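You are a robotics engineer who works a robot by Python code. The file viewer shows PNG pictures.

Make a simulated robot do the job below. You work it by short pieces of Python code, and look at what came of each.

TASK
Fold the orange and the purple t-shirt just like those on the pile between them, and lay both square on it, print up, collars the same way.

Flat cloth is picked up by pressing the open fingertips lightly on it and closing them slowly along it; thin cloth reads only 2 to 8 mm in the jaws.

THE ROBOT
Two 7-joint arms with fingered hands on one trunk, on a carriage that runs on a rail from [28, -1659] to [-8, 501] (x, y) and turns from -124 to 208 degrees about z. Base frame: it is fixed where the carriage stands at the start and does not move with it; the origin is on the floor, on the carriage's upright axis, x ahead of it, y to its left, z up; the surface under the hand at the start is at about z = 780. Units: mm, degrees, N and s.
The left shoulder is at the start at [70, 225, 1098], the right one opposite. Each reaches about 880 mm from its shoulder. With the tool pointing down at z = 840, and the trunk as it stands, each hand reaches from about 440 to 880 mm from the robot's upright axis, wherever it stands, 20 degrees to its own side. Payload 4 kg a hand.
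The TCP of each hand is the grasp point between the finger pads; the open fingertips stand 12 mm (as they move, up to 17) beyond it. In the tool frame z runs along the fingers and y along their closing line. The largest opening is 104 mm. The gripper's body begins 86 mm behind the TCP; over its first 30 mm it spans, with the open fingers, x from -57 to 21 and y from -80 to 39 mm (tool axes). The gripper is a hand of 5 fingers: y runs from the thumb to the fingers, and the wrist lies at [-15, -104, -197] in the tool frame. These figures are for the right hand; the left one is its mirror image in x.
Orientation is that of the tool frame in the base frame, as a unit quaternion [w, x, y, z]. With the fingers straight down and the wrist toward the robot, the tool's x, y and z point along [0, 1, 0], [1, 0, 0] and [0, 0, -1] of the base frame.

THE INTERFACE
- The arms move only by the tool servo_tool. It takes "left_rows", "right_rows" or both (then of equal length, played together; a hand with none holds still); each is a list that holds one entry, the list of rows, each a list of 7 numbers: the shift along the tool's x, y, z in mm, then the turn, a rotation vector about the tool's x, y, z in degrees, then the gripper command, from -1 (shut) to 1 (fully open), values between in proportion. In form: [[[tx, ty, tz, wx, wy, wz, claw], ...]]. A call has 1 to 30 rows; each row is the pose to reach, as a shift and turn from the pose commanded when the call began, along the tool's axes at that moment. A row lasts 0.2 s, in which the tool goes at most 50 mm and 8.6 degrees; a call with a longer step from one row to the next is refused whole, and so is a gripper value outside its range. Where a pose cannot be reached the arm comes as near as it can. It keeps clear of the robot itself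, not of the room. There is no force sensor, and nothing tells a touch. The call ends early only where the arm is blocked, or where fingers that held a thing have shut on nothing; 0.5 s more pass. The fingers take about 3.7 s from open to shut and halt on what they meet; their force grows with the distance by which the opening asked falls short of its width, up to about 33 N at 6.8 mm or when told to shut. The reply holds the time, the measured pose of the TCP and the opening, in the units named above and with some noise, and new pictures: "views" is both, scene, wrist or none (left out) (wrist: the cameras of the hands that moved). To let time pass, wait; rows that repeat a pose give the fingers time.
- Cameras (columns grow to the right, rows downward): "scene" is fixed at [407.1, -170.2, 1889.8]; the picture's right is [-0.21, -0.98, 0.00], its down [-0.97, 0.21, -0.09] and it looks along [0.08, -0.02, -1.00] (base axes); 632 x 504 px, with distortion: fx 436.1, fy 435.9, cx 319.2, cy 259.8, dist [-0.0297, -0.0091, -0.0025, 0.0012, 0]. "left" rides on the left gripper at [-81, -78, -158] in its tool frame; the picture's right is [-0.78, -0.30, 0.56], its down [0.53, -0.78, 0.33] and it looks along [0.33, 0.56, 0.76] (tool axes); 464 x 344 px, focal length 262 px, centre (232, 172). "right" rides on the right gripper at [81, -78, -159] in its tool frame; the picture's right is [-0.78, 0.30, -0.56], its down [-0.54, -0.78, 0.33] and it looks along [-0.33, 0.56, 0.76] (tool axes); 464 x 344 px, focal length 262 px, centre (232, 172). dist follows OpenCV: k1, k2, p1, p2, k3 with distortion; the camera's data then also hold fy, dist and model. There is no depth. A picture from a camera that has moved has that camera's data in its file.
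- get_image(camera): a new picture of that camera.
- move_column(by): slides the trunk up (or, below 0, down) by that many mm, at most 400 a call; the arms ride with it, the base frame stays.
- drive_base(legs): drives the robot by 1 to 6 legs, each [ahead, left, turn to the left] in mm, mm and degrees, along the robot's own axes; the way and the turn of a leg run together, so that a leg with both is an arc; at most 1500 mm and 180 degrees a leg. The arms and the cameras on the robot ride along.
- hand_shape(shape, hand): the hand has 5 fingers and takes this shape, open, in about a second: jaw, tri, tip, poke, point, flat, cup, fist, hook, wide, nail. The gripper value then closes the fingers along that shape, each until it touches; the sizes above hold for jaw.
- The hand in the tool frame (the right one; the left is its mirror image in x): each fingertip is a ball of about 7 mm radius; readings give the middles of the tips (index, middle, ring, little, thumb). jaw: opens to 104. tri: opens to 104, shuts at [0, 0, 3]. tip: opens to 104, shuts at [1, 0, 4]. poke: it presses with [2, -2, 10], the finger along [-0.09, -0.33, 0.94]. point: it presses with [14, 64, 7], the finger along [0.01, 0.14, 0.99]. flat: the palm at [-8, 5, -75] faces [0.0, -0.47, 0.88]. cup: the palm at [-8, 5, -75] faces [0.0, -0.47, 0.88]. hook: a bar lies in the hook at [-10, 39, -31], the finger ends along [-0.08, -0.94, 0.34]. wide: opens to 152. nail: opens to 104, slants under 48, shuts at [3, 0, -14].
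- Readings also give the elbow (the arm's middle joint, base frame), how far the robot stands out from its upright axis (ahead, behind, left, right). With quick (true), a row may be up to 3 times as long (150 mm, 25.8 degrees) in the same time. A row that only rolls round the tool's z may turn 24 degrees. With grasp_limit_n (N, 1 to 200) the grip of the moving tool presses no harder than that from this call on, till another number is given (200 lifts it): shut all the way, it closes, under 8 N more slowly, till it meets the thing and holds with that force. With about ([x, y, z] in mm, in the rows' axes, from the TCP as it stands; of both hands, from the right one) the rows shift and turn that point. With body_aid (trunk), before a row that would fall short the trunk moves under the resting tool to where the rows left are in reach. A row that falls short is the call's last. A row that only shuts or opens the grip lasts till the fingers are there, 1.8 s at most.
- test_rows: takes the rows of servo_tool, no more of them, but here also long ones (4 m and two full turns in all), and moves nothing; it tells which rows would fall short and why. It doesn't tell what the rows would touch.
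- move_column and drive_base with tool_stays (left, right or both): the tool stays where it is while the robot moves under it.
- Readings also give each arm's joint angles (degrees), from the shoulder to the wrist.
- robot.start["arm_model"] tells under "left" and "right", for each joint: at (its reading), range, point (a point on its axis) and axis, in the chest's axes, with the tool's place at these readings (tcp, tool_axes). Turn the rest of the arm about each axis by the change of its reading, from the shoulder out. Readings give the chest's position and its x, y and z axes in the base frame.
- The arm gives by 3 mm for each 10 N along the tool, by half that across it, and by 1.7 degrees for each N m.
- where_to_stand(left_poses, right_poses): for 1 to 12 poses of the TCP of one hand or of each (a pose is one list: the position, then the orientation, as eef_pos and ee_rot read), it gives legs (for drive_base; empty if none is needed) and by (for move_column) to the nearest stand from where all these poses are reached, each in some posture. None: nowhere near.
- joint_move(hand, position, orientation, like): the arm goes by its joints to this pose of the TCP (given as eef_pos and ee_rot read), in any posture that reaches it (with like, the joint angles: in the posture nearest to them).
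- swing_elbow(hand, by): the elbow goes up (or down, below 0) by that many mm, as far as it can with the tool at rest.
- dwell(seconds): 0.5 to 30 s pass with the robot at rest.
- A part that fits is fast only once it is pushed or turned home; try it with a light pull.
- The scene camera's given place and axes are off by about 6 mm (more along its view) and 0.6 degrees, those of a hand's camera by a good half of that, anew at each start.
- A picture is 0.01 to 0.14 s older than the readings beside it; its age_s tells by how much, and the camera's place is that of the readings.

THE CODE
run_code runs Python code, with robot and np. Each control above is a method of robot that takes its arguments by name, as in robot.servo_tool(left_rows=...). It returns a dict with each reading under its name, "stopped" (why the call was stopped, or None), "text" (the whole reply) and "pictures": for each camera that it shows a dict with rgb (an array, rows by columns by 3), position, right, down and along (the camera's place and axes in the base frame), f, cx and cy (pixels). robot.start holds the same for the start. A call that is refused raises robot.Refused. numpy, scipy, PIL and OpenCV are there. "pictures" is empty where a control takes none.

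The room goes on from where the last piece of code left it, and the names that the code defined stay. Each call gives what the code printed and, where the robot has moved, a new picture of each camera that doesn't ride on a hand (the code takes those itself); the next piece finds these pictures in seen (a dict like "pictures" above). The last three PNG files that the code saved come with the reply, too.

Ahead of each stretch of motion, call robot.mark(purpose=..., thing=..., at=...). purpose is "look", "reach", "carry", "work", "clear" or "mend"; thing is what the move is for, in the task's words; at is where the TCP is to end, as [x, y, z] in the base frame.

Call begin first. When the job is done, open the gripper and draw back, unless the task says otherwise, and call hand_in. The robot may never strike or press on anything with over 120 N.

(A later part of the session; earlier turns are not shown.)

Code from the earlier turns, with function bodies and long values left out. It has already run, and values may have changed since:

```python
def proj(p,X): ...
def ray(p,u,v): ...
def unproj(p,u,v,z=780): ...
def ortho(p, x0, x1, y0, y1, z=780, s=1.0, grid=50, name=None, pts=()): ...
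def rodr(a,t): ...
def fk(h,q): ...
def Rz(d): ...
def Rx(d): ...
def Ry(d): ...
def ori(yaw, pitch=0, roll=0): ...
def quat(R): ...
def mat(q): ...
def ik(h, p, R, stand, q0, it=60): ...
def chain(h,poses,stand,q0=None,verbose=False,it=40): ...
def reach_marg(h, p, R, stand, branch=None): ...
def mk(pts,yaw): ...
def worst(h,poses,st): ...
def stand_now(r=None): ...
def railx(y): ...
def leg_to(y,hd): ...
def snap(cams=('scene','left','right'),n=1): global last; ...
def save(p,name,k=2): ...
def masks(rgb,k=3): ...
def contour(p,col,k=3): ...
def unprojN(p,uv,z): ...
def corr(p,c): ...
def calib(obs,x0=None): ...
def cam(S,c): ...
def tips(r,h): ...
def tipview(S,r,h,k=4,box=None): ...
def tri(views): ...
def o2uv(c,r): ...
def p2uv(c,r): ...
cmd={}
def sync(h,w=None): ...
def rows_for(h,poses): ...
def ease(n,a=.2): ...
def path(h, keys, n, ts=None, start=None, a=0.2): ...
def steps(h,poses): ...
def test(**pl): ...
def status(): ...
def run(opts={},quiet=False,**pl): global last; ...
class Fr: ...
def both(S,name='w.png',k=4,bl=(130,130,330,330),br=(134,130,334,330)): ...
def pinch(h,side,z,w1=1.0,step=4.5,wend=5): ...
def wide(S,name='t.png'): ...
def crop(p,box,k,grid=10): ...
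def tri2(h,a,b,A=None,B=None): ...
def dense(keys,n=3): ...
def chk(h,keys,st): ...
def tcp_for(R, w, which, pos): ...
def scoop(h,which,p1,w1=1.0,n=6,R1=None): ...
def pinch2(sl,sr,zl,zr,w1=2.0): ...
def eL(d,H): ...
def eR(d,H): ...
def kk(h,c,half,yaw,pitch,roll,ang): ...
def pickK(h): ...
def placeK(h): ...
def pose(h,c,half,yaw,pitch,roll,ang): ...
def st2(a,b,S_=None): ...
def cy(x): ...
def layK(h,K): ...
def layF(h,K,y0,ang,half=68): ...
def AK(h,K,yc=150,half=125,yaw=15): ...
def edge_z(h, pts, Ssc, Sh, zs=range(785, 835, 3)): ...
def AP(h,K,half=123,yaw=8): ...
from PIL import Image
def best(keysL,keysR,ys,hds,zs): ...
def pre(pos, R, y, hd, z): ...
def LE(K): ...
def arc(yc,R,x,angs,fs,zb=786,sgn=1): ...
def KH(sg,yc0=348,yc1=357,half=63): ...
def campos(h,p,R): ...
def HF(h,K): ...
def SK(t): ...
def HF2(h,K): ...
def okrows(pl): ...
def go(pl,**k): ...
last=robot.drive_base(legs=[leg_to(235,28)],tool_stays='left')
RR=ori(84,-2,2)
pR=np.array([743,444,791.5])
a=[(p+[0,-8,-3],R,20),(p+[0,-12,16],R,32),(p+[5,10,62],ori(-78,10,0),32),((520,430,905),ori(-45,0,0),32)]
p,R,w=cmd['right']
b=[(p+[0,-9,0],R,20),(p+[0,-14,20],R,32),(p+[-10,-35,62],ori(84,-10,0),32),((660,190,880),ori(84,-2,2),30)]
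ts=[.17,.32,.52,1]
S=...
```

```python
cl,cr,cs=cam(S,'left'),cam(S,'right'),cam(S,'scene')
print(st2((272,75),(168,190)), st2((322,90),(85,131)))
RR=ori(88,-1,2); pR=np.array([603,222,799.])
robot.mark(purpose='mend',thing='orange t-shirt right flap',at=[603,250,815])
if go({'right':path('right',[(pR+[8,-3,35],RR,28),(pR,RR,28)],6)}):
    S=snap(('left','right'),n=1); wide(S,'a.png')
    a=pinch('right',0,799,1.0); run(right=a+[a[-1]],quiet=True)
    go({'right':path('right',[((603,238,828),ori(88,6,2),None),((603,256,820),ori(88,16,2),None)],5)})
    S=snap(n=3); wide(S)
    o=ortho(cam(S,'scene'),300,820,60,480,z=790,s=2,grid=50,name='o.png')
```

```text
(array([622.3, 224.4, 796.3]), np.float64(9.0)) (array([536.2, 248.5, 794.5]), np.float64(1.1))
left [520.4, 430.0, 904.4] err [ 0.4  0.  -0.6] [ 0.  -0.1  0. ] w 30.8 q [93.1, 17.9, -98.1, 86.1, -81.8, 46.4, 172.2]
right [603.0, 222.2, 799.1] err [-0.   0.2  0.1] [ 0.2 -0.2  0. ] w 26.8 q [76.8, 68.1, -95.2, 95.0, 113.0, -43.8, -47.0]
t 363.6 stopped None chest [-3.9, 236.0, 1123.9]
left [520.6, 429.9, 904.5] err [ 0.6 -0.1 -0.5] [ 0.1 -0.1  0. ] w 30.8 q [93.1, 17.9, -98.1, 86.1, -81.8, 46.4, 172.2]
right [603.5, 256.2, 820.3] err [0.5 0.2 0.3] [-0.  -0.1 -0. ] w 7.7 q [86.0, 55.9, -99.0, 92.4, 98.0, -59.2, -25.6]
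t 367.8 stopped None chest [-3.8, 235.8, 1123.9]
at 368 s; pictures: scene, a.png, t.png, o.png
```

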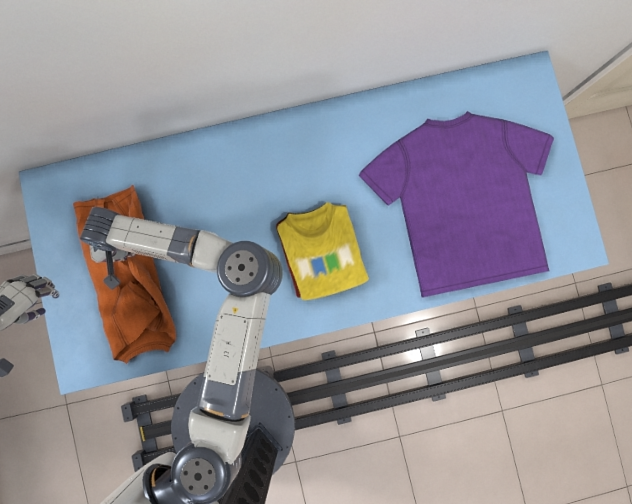

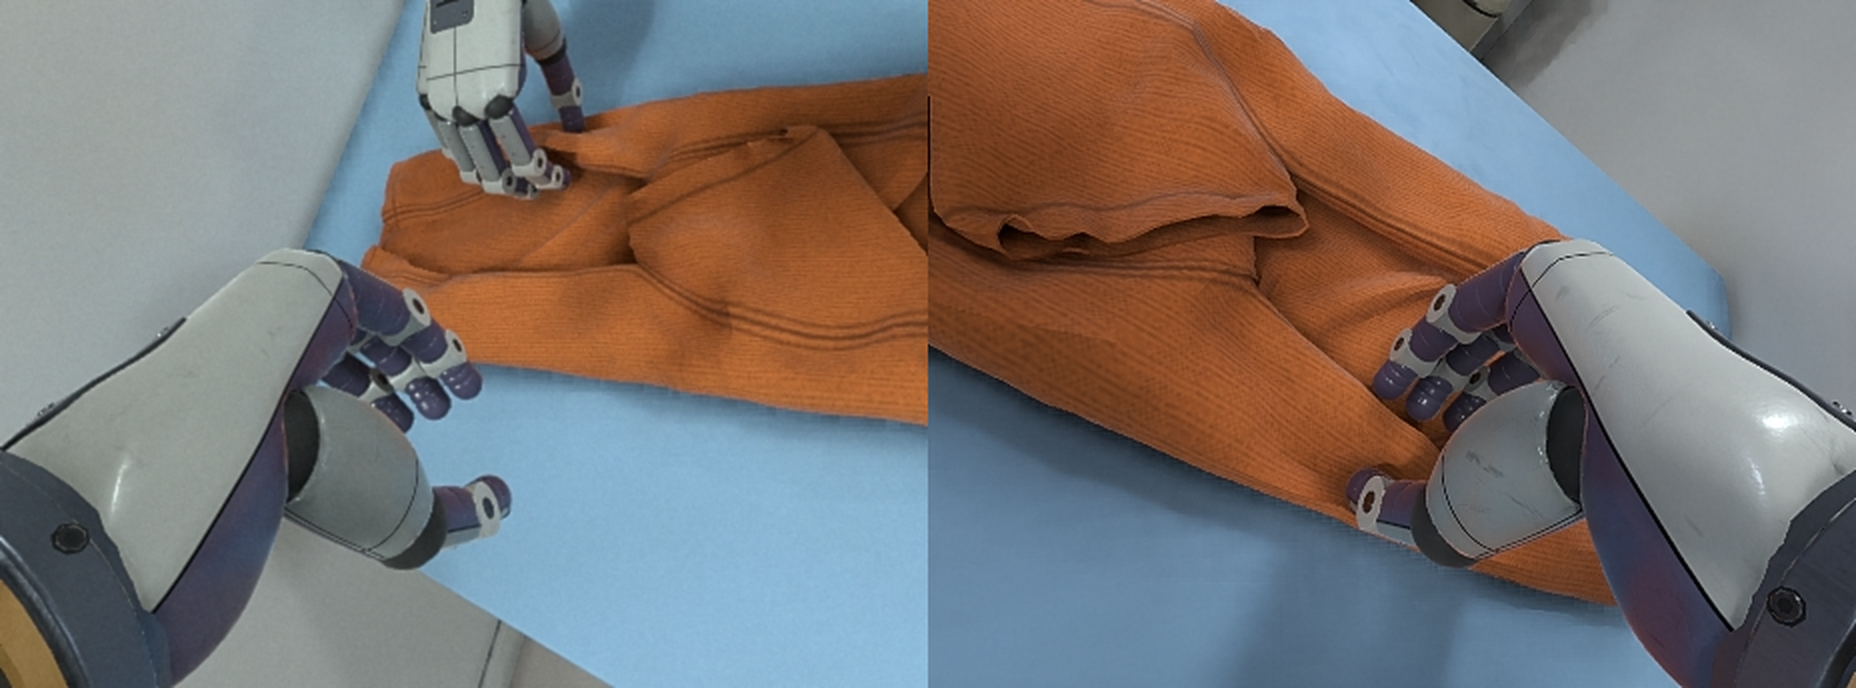

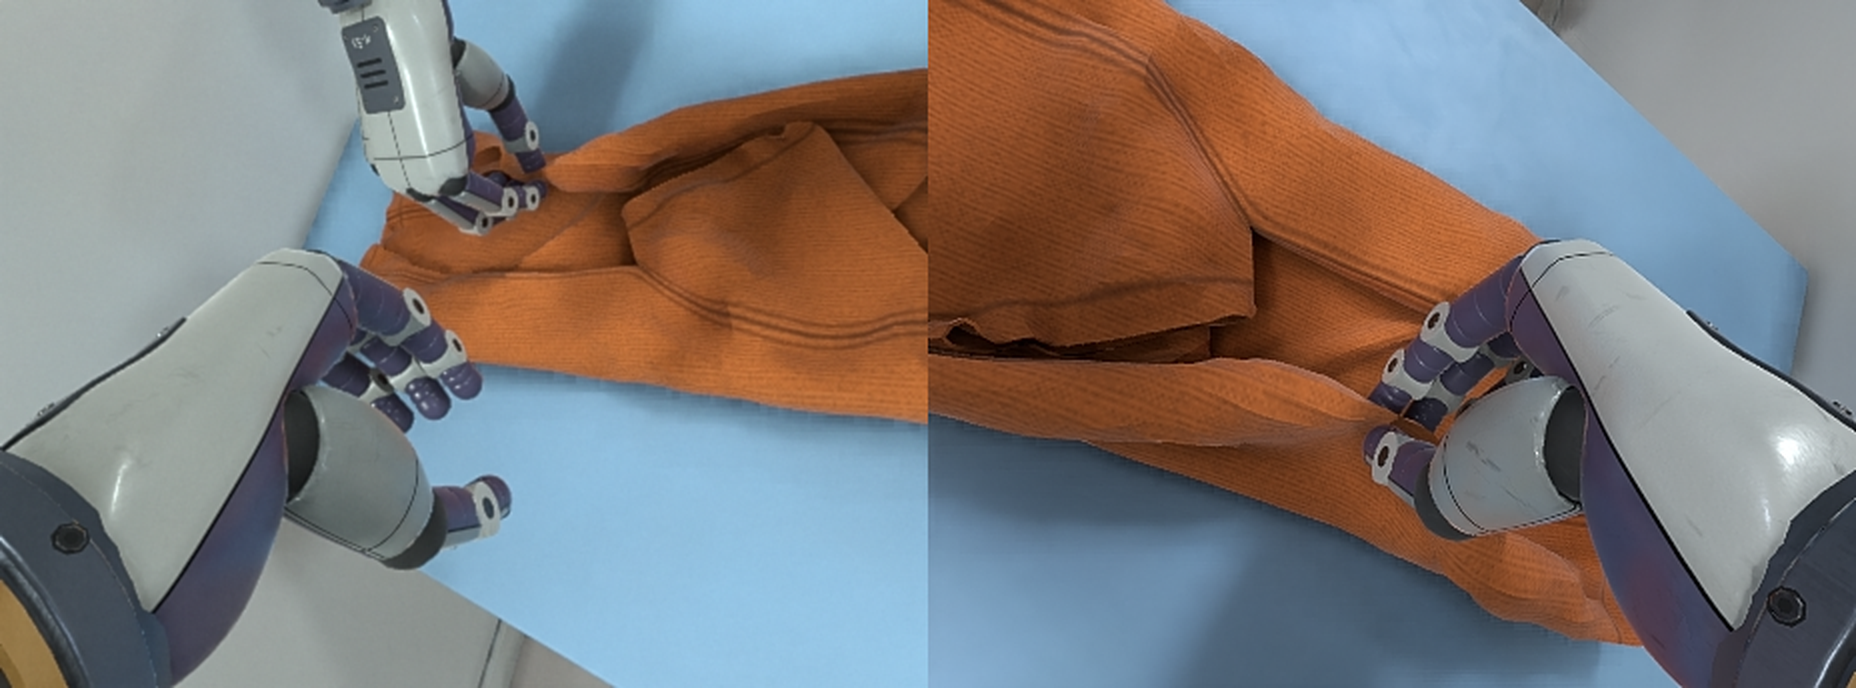

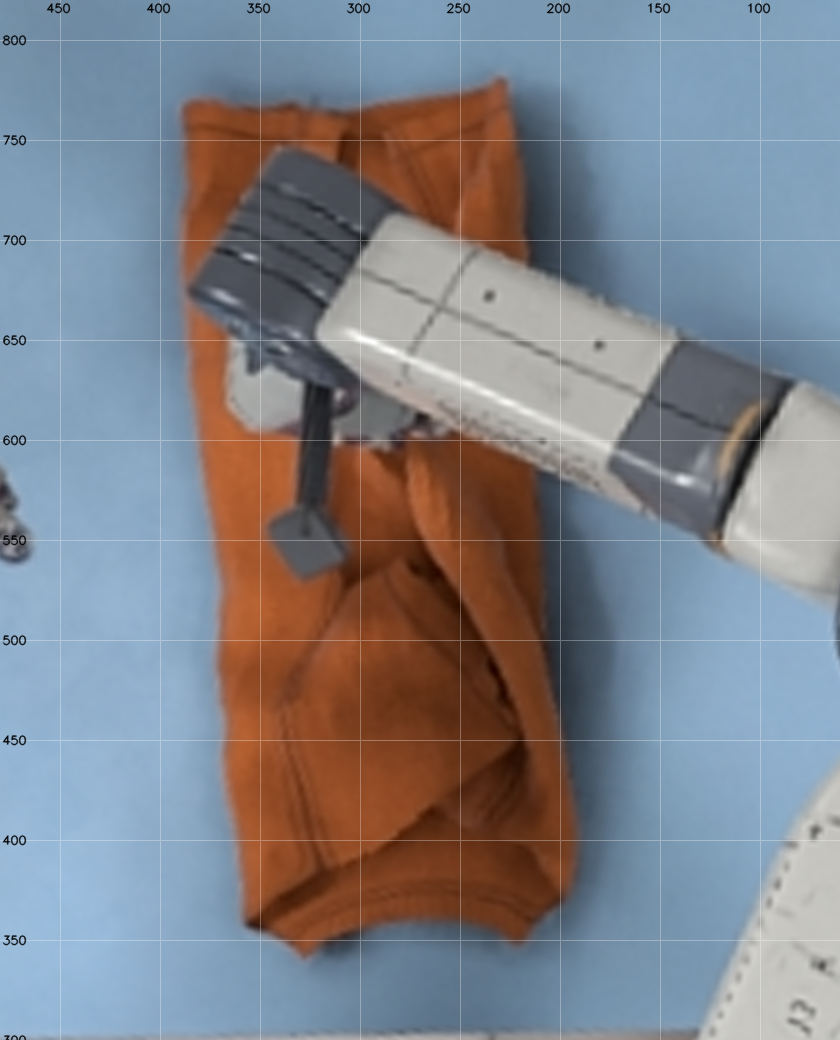

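```python
robot.mark(purpose='mend',thing='orange t-shirt right flap',at=[603,238,810])
p=np.array([603,238,811.]); R=ori(88,16,2)
a=path('right',[(p,R,1.0)],3)
b=path('right',[(p+[0,10,0],R,22),(p+[0,15,20],R,32),(p+[15,-10,65],ori(75,8,2),32),((690,150,885),ori(45,0,3),30)],13,ts=[.2,.38,.6,1],start=a[-1])
if go({'right':a+b}):
    S=snap(n=4); wide(S)
    o=ortho(cam(S,'scene'),300,820,60,480,z=790,s=2,grid=50,name='o.png')
```

```text
left [520.6, 430.0, 904.3] err [ 0.6  0.  -0.7] [ 0.  -0.1  0. ] w 30.8 q [93.2, 17.9, -98.1, 86.1, -81.8, 46.4, 172.2]
right [690.4, 150.0, 885.0] err [ 0.4  0.  -0. ] [ 0.   0.1 -0.1] w 29.3 q [88.3, 76.3, -95.1, 96.1, 89.4, -46.2, 4.3]
t 371.5 stopped None chest [-3.7, 235.9, 1123.6]
at 371 s; pictures: scene, t.png, o.png
```

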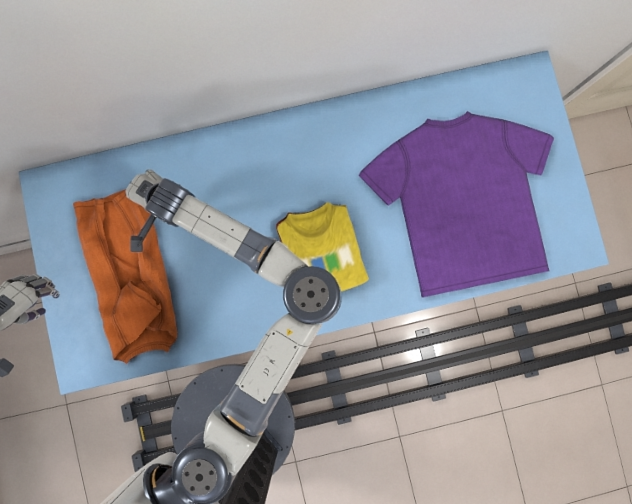

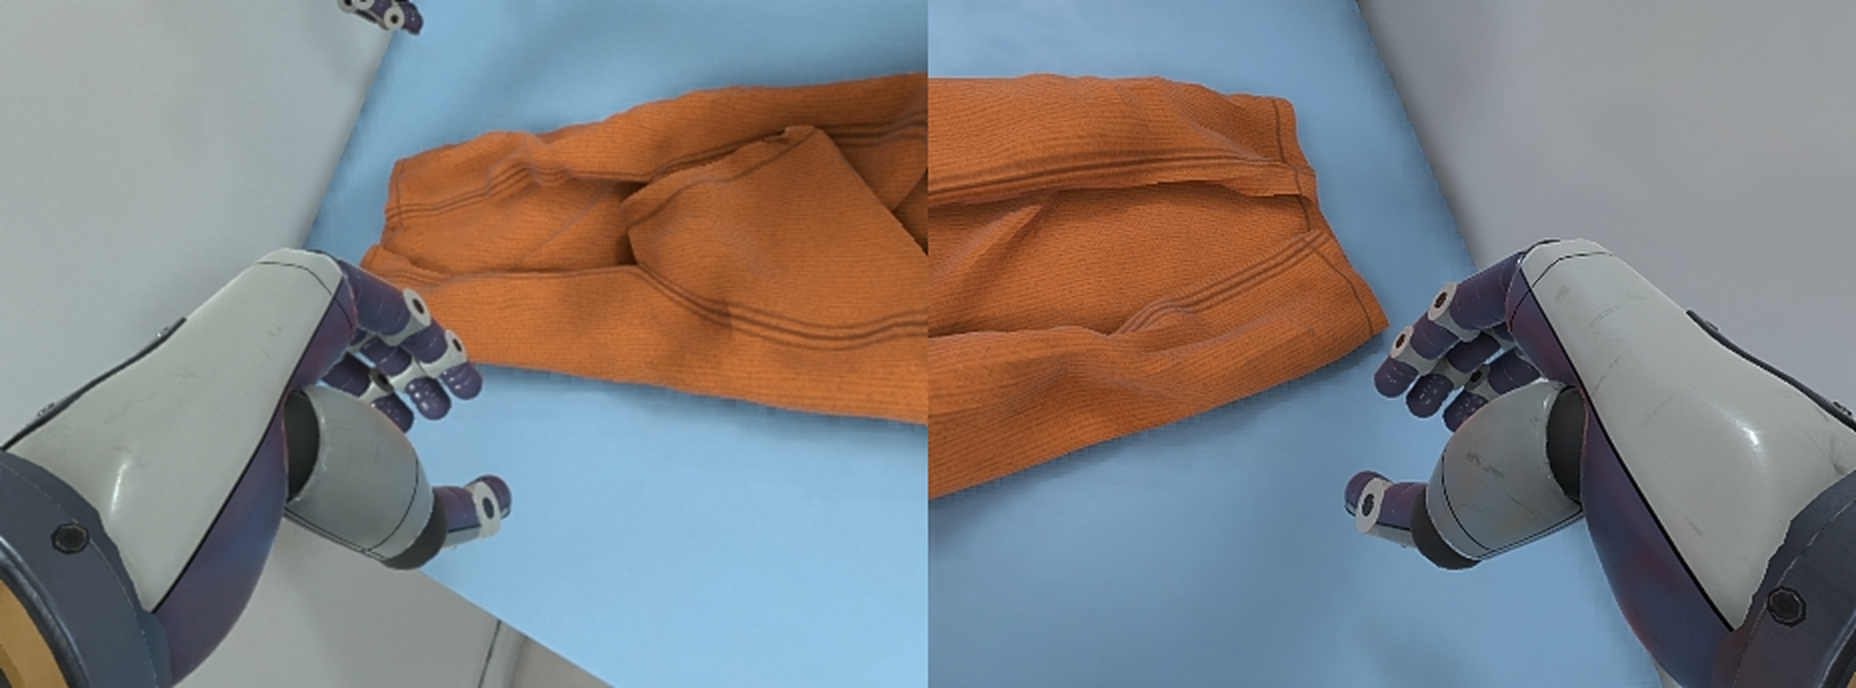

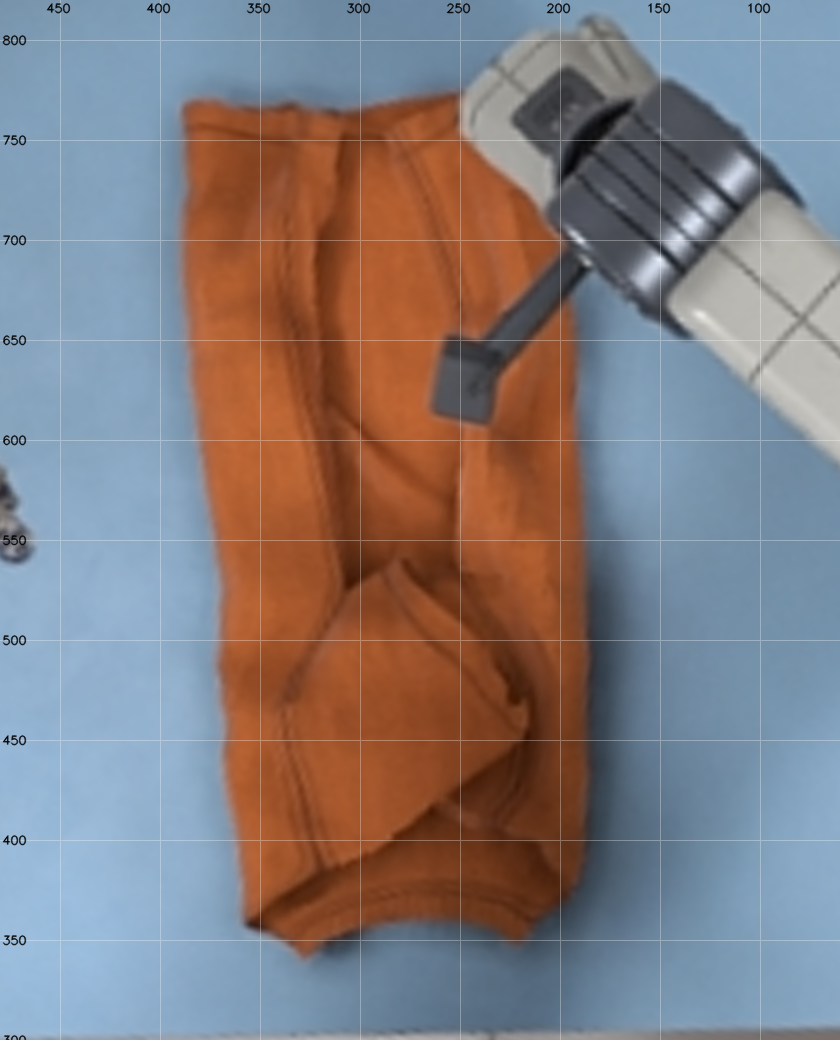

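```python
robot.mark(purpose='reach',thing='orange t-shirt hem',at=[750,305,850])
try:
    last=robot.joint_move(hand='left',position=[690,400,885],orientation=[float(v) for v in quat(ori(-14,0,-2))],like=[82,10,-92,50,78,-40,15])
    sync('left',30); status()
    last=robot.drive_base(legs=[leg_to(295,2)],tool_stays='both'); print(stand_now(),last['stopped'])
    last=robot.move_column(by=float(1165-stand_now()[3]),tool_stays='both')
    sync('left',30); sync('right',30)
    if go({'left':path('left',[((752,374,845),ori(-15,1,-2),31)],7),'right':path('right',[((760,236,845),ori(22,1,3),31)],7)}):
        S=snap(n=4); wide(S)
        cl,cr,cs=cam(S,'left'),cam(S,'right'),cam(S,'scene')
        a=ortho(cl,690,820,190,410,z=787,s=4,grid=20,name='a.png'); b=ortho(cr,690,820,190,410,z=787,s=4,grid=20,name='b.png')
except robot.Refused as e: print(e)
```

```text
left [690.0, 400.1, 885.2] err [0. 0. 0.] [0. 0. 0.] w 30.8 q [83.5, -14.7, -83.2, 32.4, 78.2, -52.1, 5.2]
right [690.4, 150.1, 884.9] err [ 0.4  0.1 -0.1] [-0. -0. -0.] w 29.3 q [90.1, 76.2, -97.2, 96.0, 89.7, -45.8, 4.3]
t 375.8 stopped None chest [-3.8, 236.0, 1123.4]
(-4.6, 294.9, np.float64(2.1548138882171104), 1123.3) None
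left [752.2, 374.0, 845.5] err [0.2 0.  0.5] [-0.2  0.1  0. ] w 30.1 q [77.9, 10.5, -88.5, 45.2, 70.0, -46.8, 24.4]
right [760.3, 236.4, 845.8] err [0.3 0.4 0.8] [-0.2 -0.2  0. ] w 29.0 q [82.9, 14.5, -101.2, 46.2, 86.4, -40.2, 17.2]
t 383.5 stopped None chest [-4.9, 295.0, 1165.9]
at 384 s; pictures: scene, t.png, a.png, b.png
```

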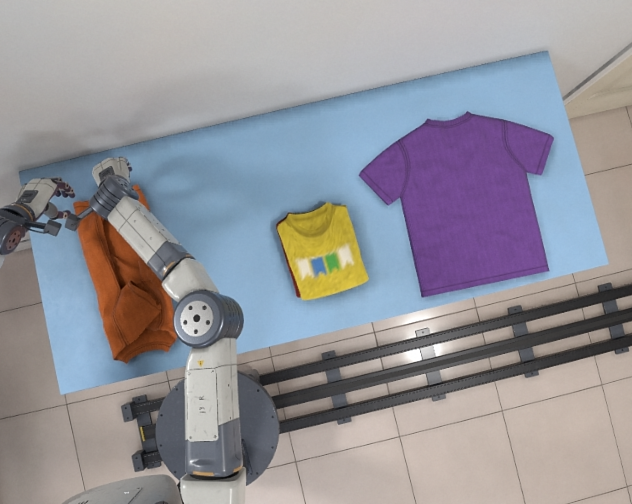

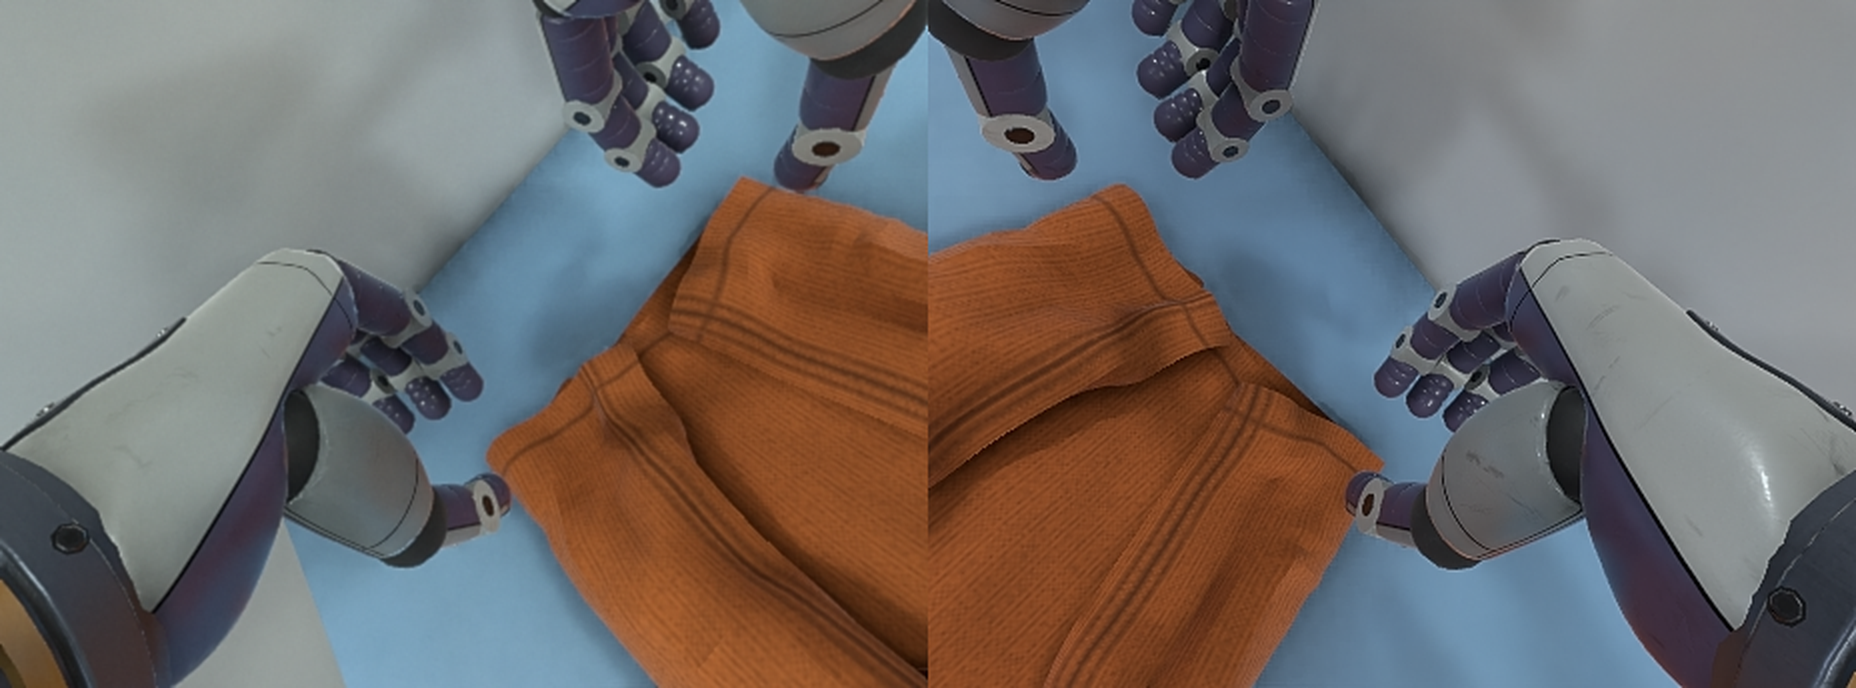

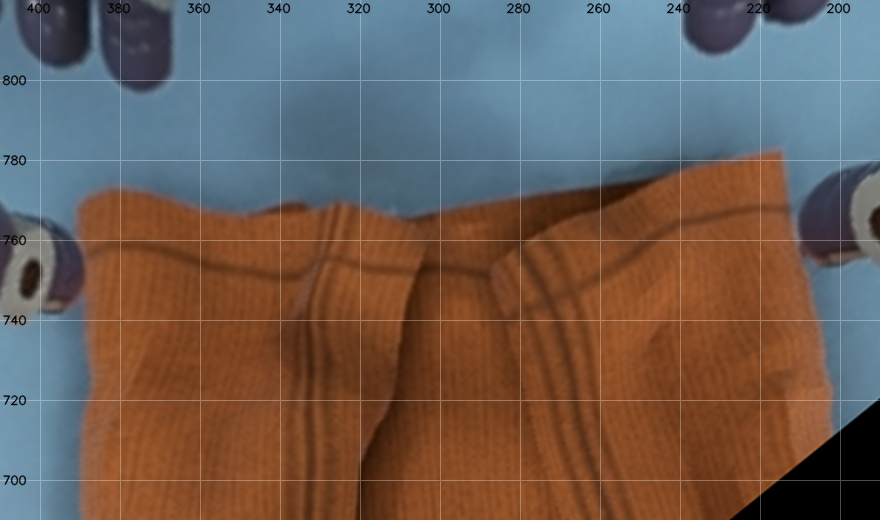

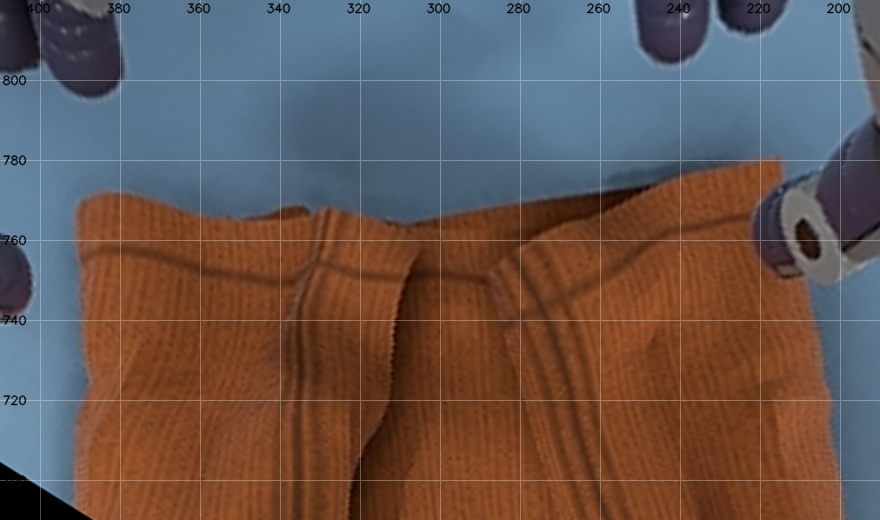

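```python
RL=ori(-15,1,-2); RR=ori(22,1,3)
pL=np.array([757,371.5,791]); pR=np.array([765,235.5,791])
robot.mark(purpose='reach',thing='orange t-shirt hem',at=[757,371.5,791])
if go({'left':path('left',[(pL+[-1,0,18],RL,29),(pL,RL,29)],4),'right':path('right',[(pR+[-1,0,18],RR,29),(pR,RR,29)],4)}):
    S=snap(('left','right'),n=1); wide(S,'a.png')
    robot.mark(purpose='work',thing='orange t-shirt',at=[740,371,835])
    run(**pinch2(0.2,0.2,791,791,1.0))
    go({h:path(h,[(cmd[h][0]+[-22,-1.5,45],None,None)],3) for h in ['left','right']})
    S=snap(n=3); wide(S)
    o=ortho(cam(S,'scene'),300,820,60,480,z=790,s=2,grid=50,name='o.png')
```

```text
left [756.3, 371.8, 793.5] err [-0.7  0.3  2.5] [-0.2  0.1  0. ] w 29.7 q [73.0, 5.5, -87.0, 34.7, 70.4, -41.7, 18.4]
right [764.7, 235.7, 793.8] err [-0.3  0.2  2.8] [-0.2 -0.2  0. ] w 29.3 q [76.5, 10.1, -98.4, 35.9, 87.7, -36.9, 9.6]
t 385.0 stopped None chest [-5.9, 294.8, 1166.0]
left [758.7, 370.9, 793.0] err [-0.6  0.   2. ] [-0.2  0.1  0. ] w 5.7 q [73.0, 4.7, -86.7, 33.2, 70.8, -41.5, 17.3]
right [767.2, 235.8, 792.7] err [-0.  -0.6  1.7] [-0.3 -0.3  0. ] w 8.1 q [76.3, 9.4, -97.9, 34.5, 88.2, -36.9, 8.4]
t 387.9 stopped None chest [-5.5, 294.9, 1166.0]
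left [737.1, 370.0, 836.9] err [-0.2  0.6  0.9] [-0.  -0.   0.2] w 3.5 q [78.0, 13.0, -91.4, 51.7, 67.2, -46.1, 30.9]
right [745.6, 234.7, 837.1] err [ 0.4 -0.2  1.1] [-0.3 -0.3  0. ] w 4.6 q [83.1, 17.3, -103.1, 52.5, 82.8, -38.9, 23.0]
t 389.6 stopped None chest [-4.9, 295.0, 1165.8]
at 390 s; pictures: scene, a.png, t.png, o.png
```

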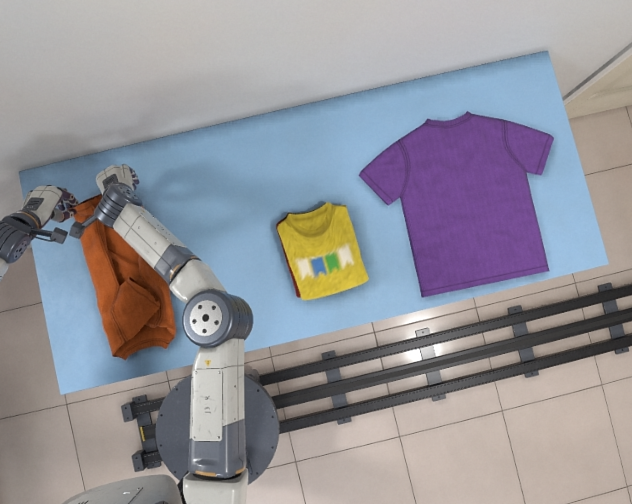

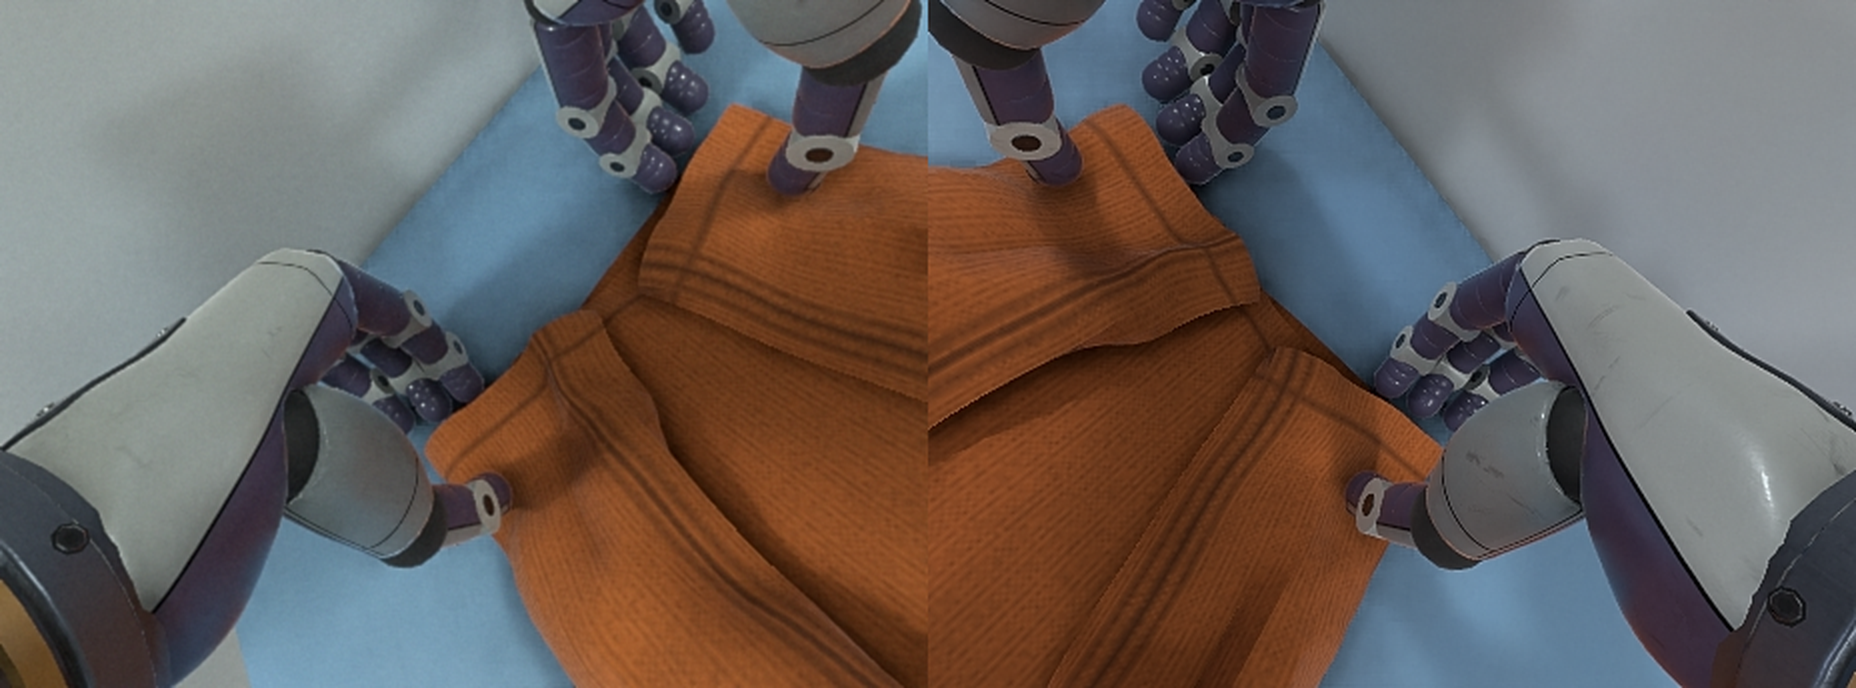

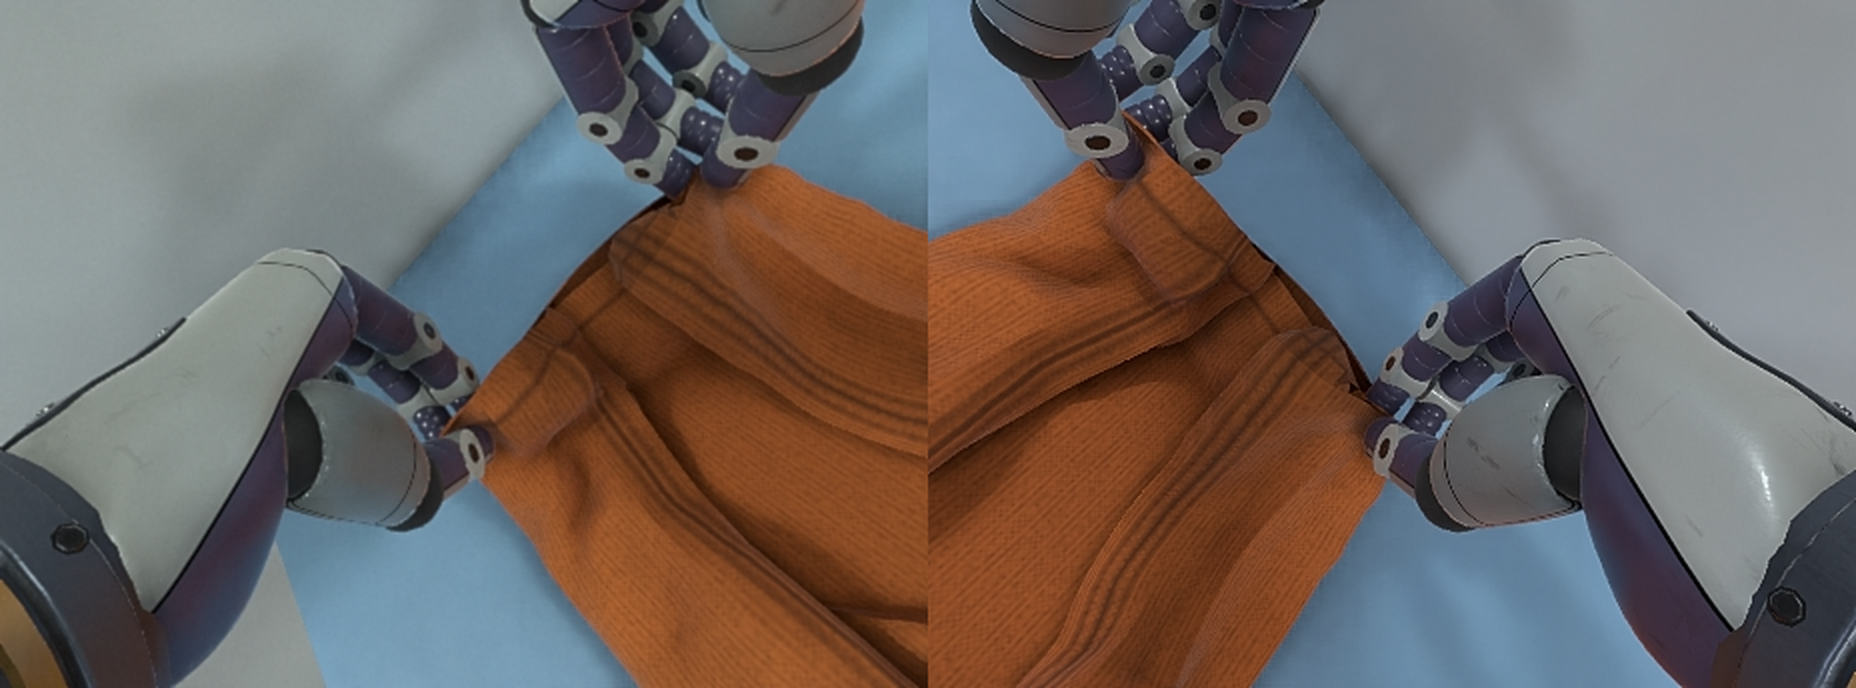

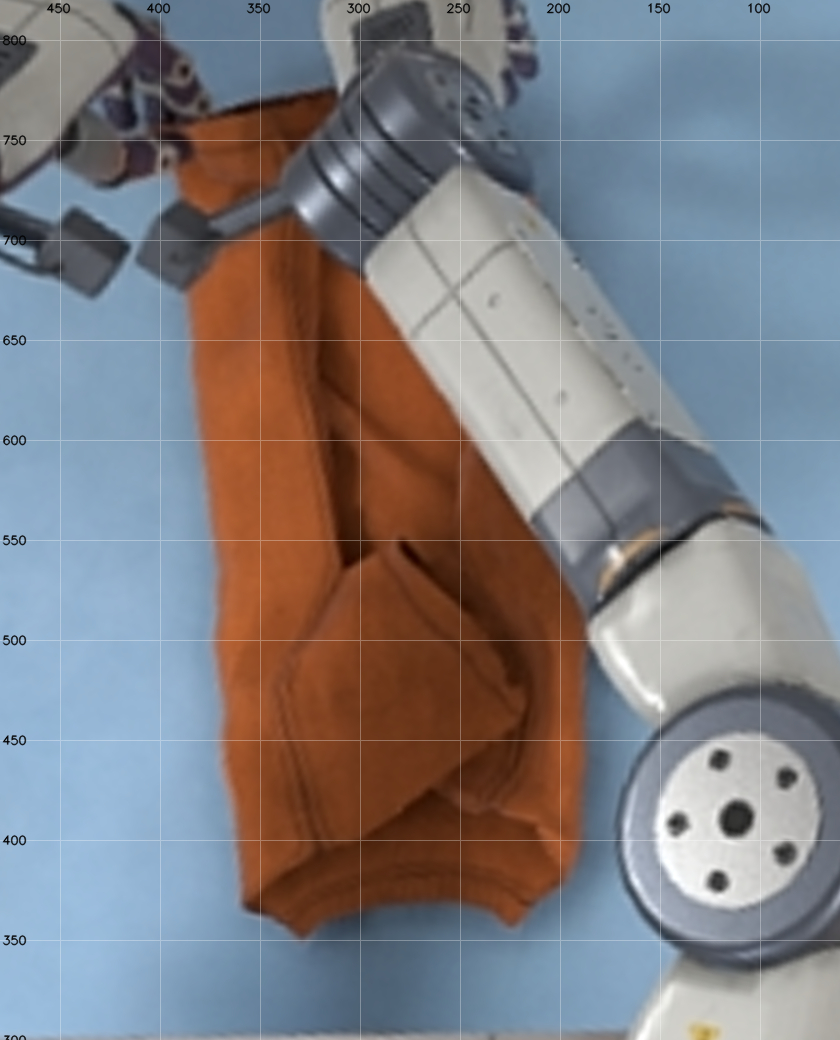

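```python
def HF3(h,K):
    sg=1 if h=='left' else -1
    return [(np.array([x+dx*sg,y+hf*sg,z]),ori(4-yw*sg,pt,-2 if sg>0 else 3),None) for x,dx,y,hf,z,yw,pt in K]
K=[(690,-4,299,68,898,18.5,-3),(578,-4.5,291,68.5,962,20,-10),(470,-5,284,69,902,22,-18),(390,-5,278,69,816,23,-25)]
robot.mark(purpose='work',thing='orange t-shirt',at=[390,278,816])
if go({h:path(h,HF3(h,K),14) for h in ['left','right']}):
    S=snap(n=4); wide(S)
    o=ortho(cam(S,'scene'),300,640,130,430,z=797,s=2.8,grid=20,name='o.png')
```

```text
left [384.6, 346.4, 816.4] err [-0.4 -0.6  0.4] [ 0.   0.2 -0.2] w 3.5 q [56.2, 40.5, -109.6, 135.3, -20.9, -77.4, 94.2]
right [394.8, 209.0, 816.1] err [-0.2  0.   0.1] [-0.3  0.2  0. ] w 4.8 q [59.5, 57.2, -112.2, 137.2, -25.1, -59.1, 96.4]
t 393.2 stopped None chest [-4.8, 295.0, 1165.0]
at 394 s; pictures: scene, t.png, o.png
```

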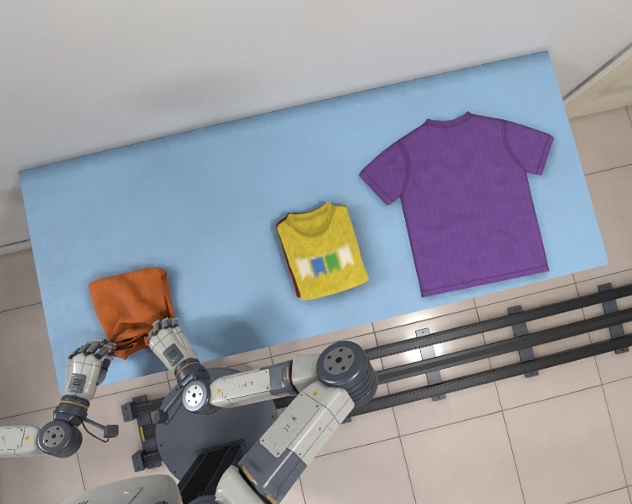

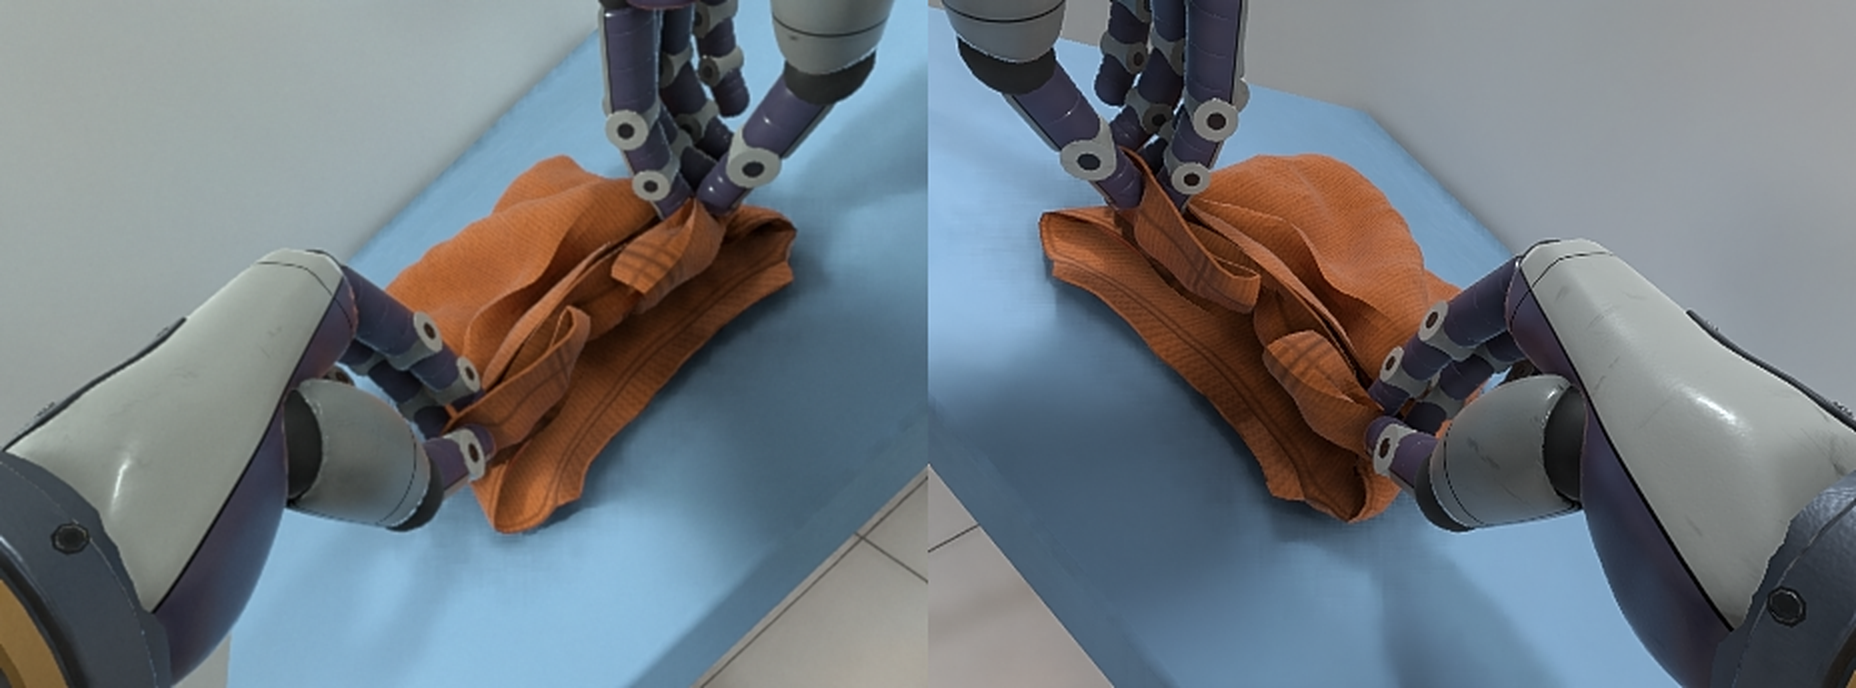

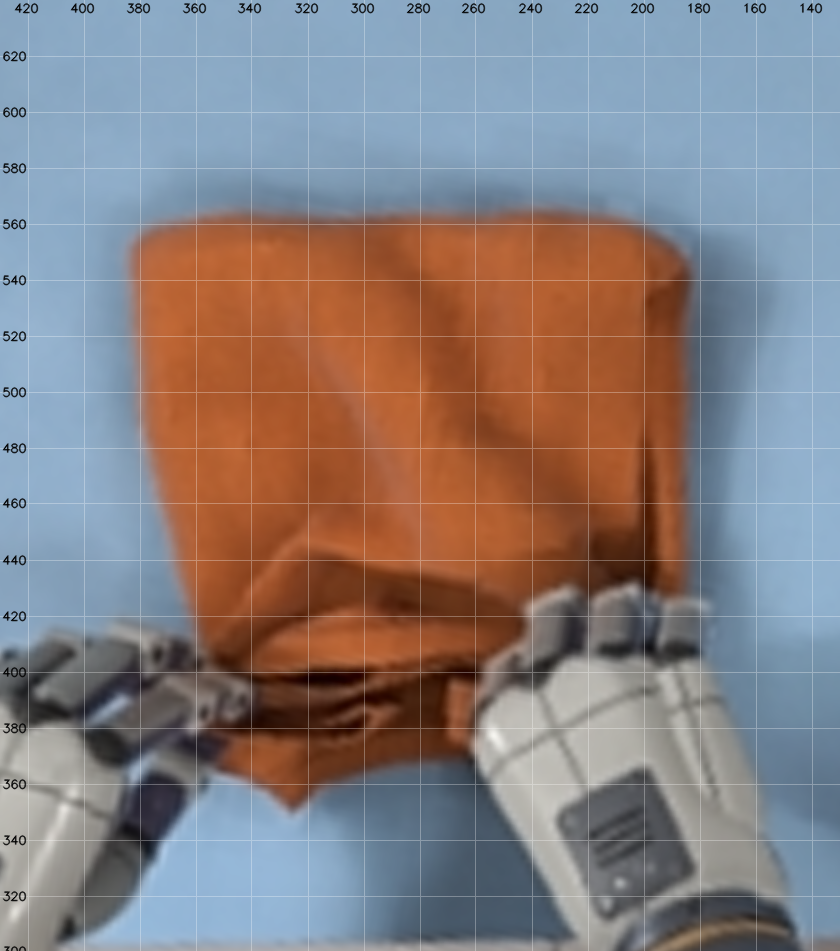

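```python
K=[(385,-5,278,72,812,23,-28)]
pl={}
for h in ['left','right']:
    sg=1 if h=='left' else -1
    p,R,_=HF3(h,K)[0]; d=R[:,1].copy(); d[2]=0; d/=np.linalg.norm(d)
    a=path(h,[(p,R,1.0)],2)
    b=path(h,[(p-d*9+[0,0,4],R,20),(p-d*12+[0,0,14],R,28)],5,start=a[-1])
    pl[h]=a+b
robot.mark(purpose='clear',thing='orange t-shirt',at=[372,278,885])
if go(pl):
    last=robot.move_column(by=62); sync('left',28); sync('right',28)
    S=snap(n=6); wide(S)
    o=ortho(cam(S,'scene'),300,640,130,430,z=797,s=2.8,grid=20,name='o.png')
```

```text
left [368.6, 353.6, 826.5] err [-0.1 -0.3  0.5] [-0.1  0.1 -0.2] w 27.3 q [53.6, 42.7, -110.8, 138.3, -27.8, -79.1, 94.3]
right [379.2, 201.4, 826.6] err [-0.1  0.8  0.6] [-0.  -0.2  0.1] w 28.4 q [55.9, 60.4, -112.3, 140.0, -33.0, -59.8, 97.9]
t 395.5 stopped None chest [-4.9, 295.0, 1165.0]
at 397 s; pictures: scene, t.png, o.png
```

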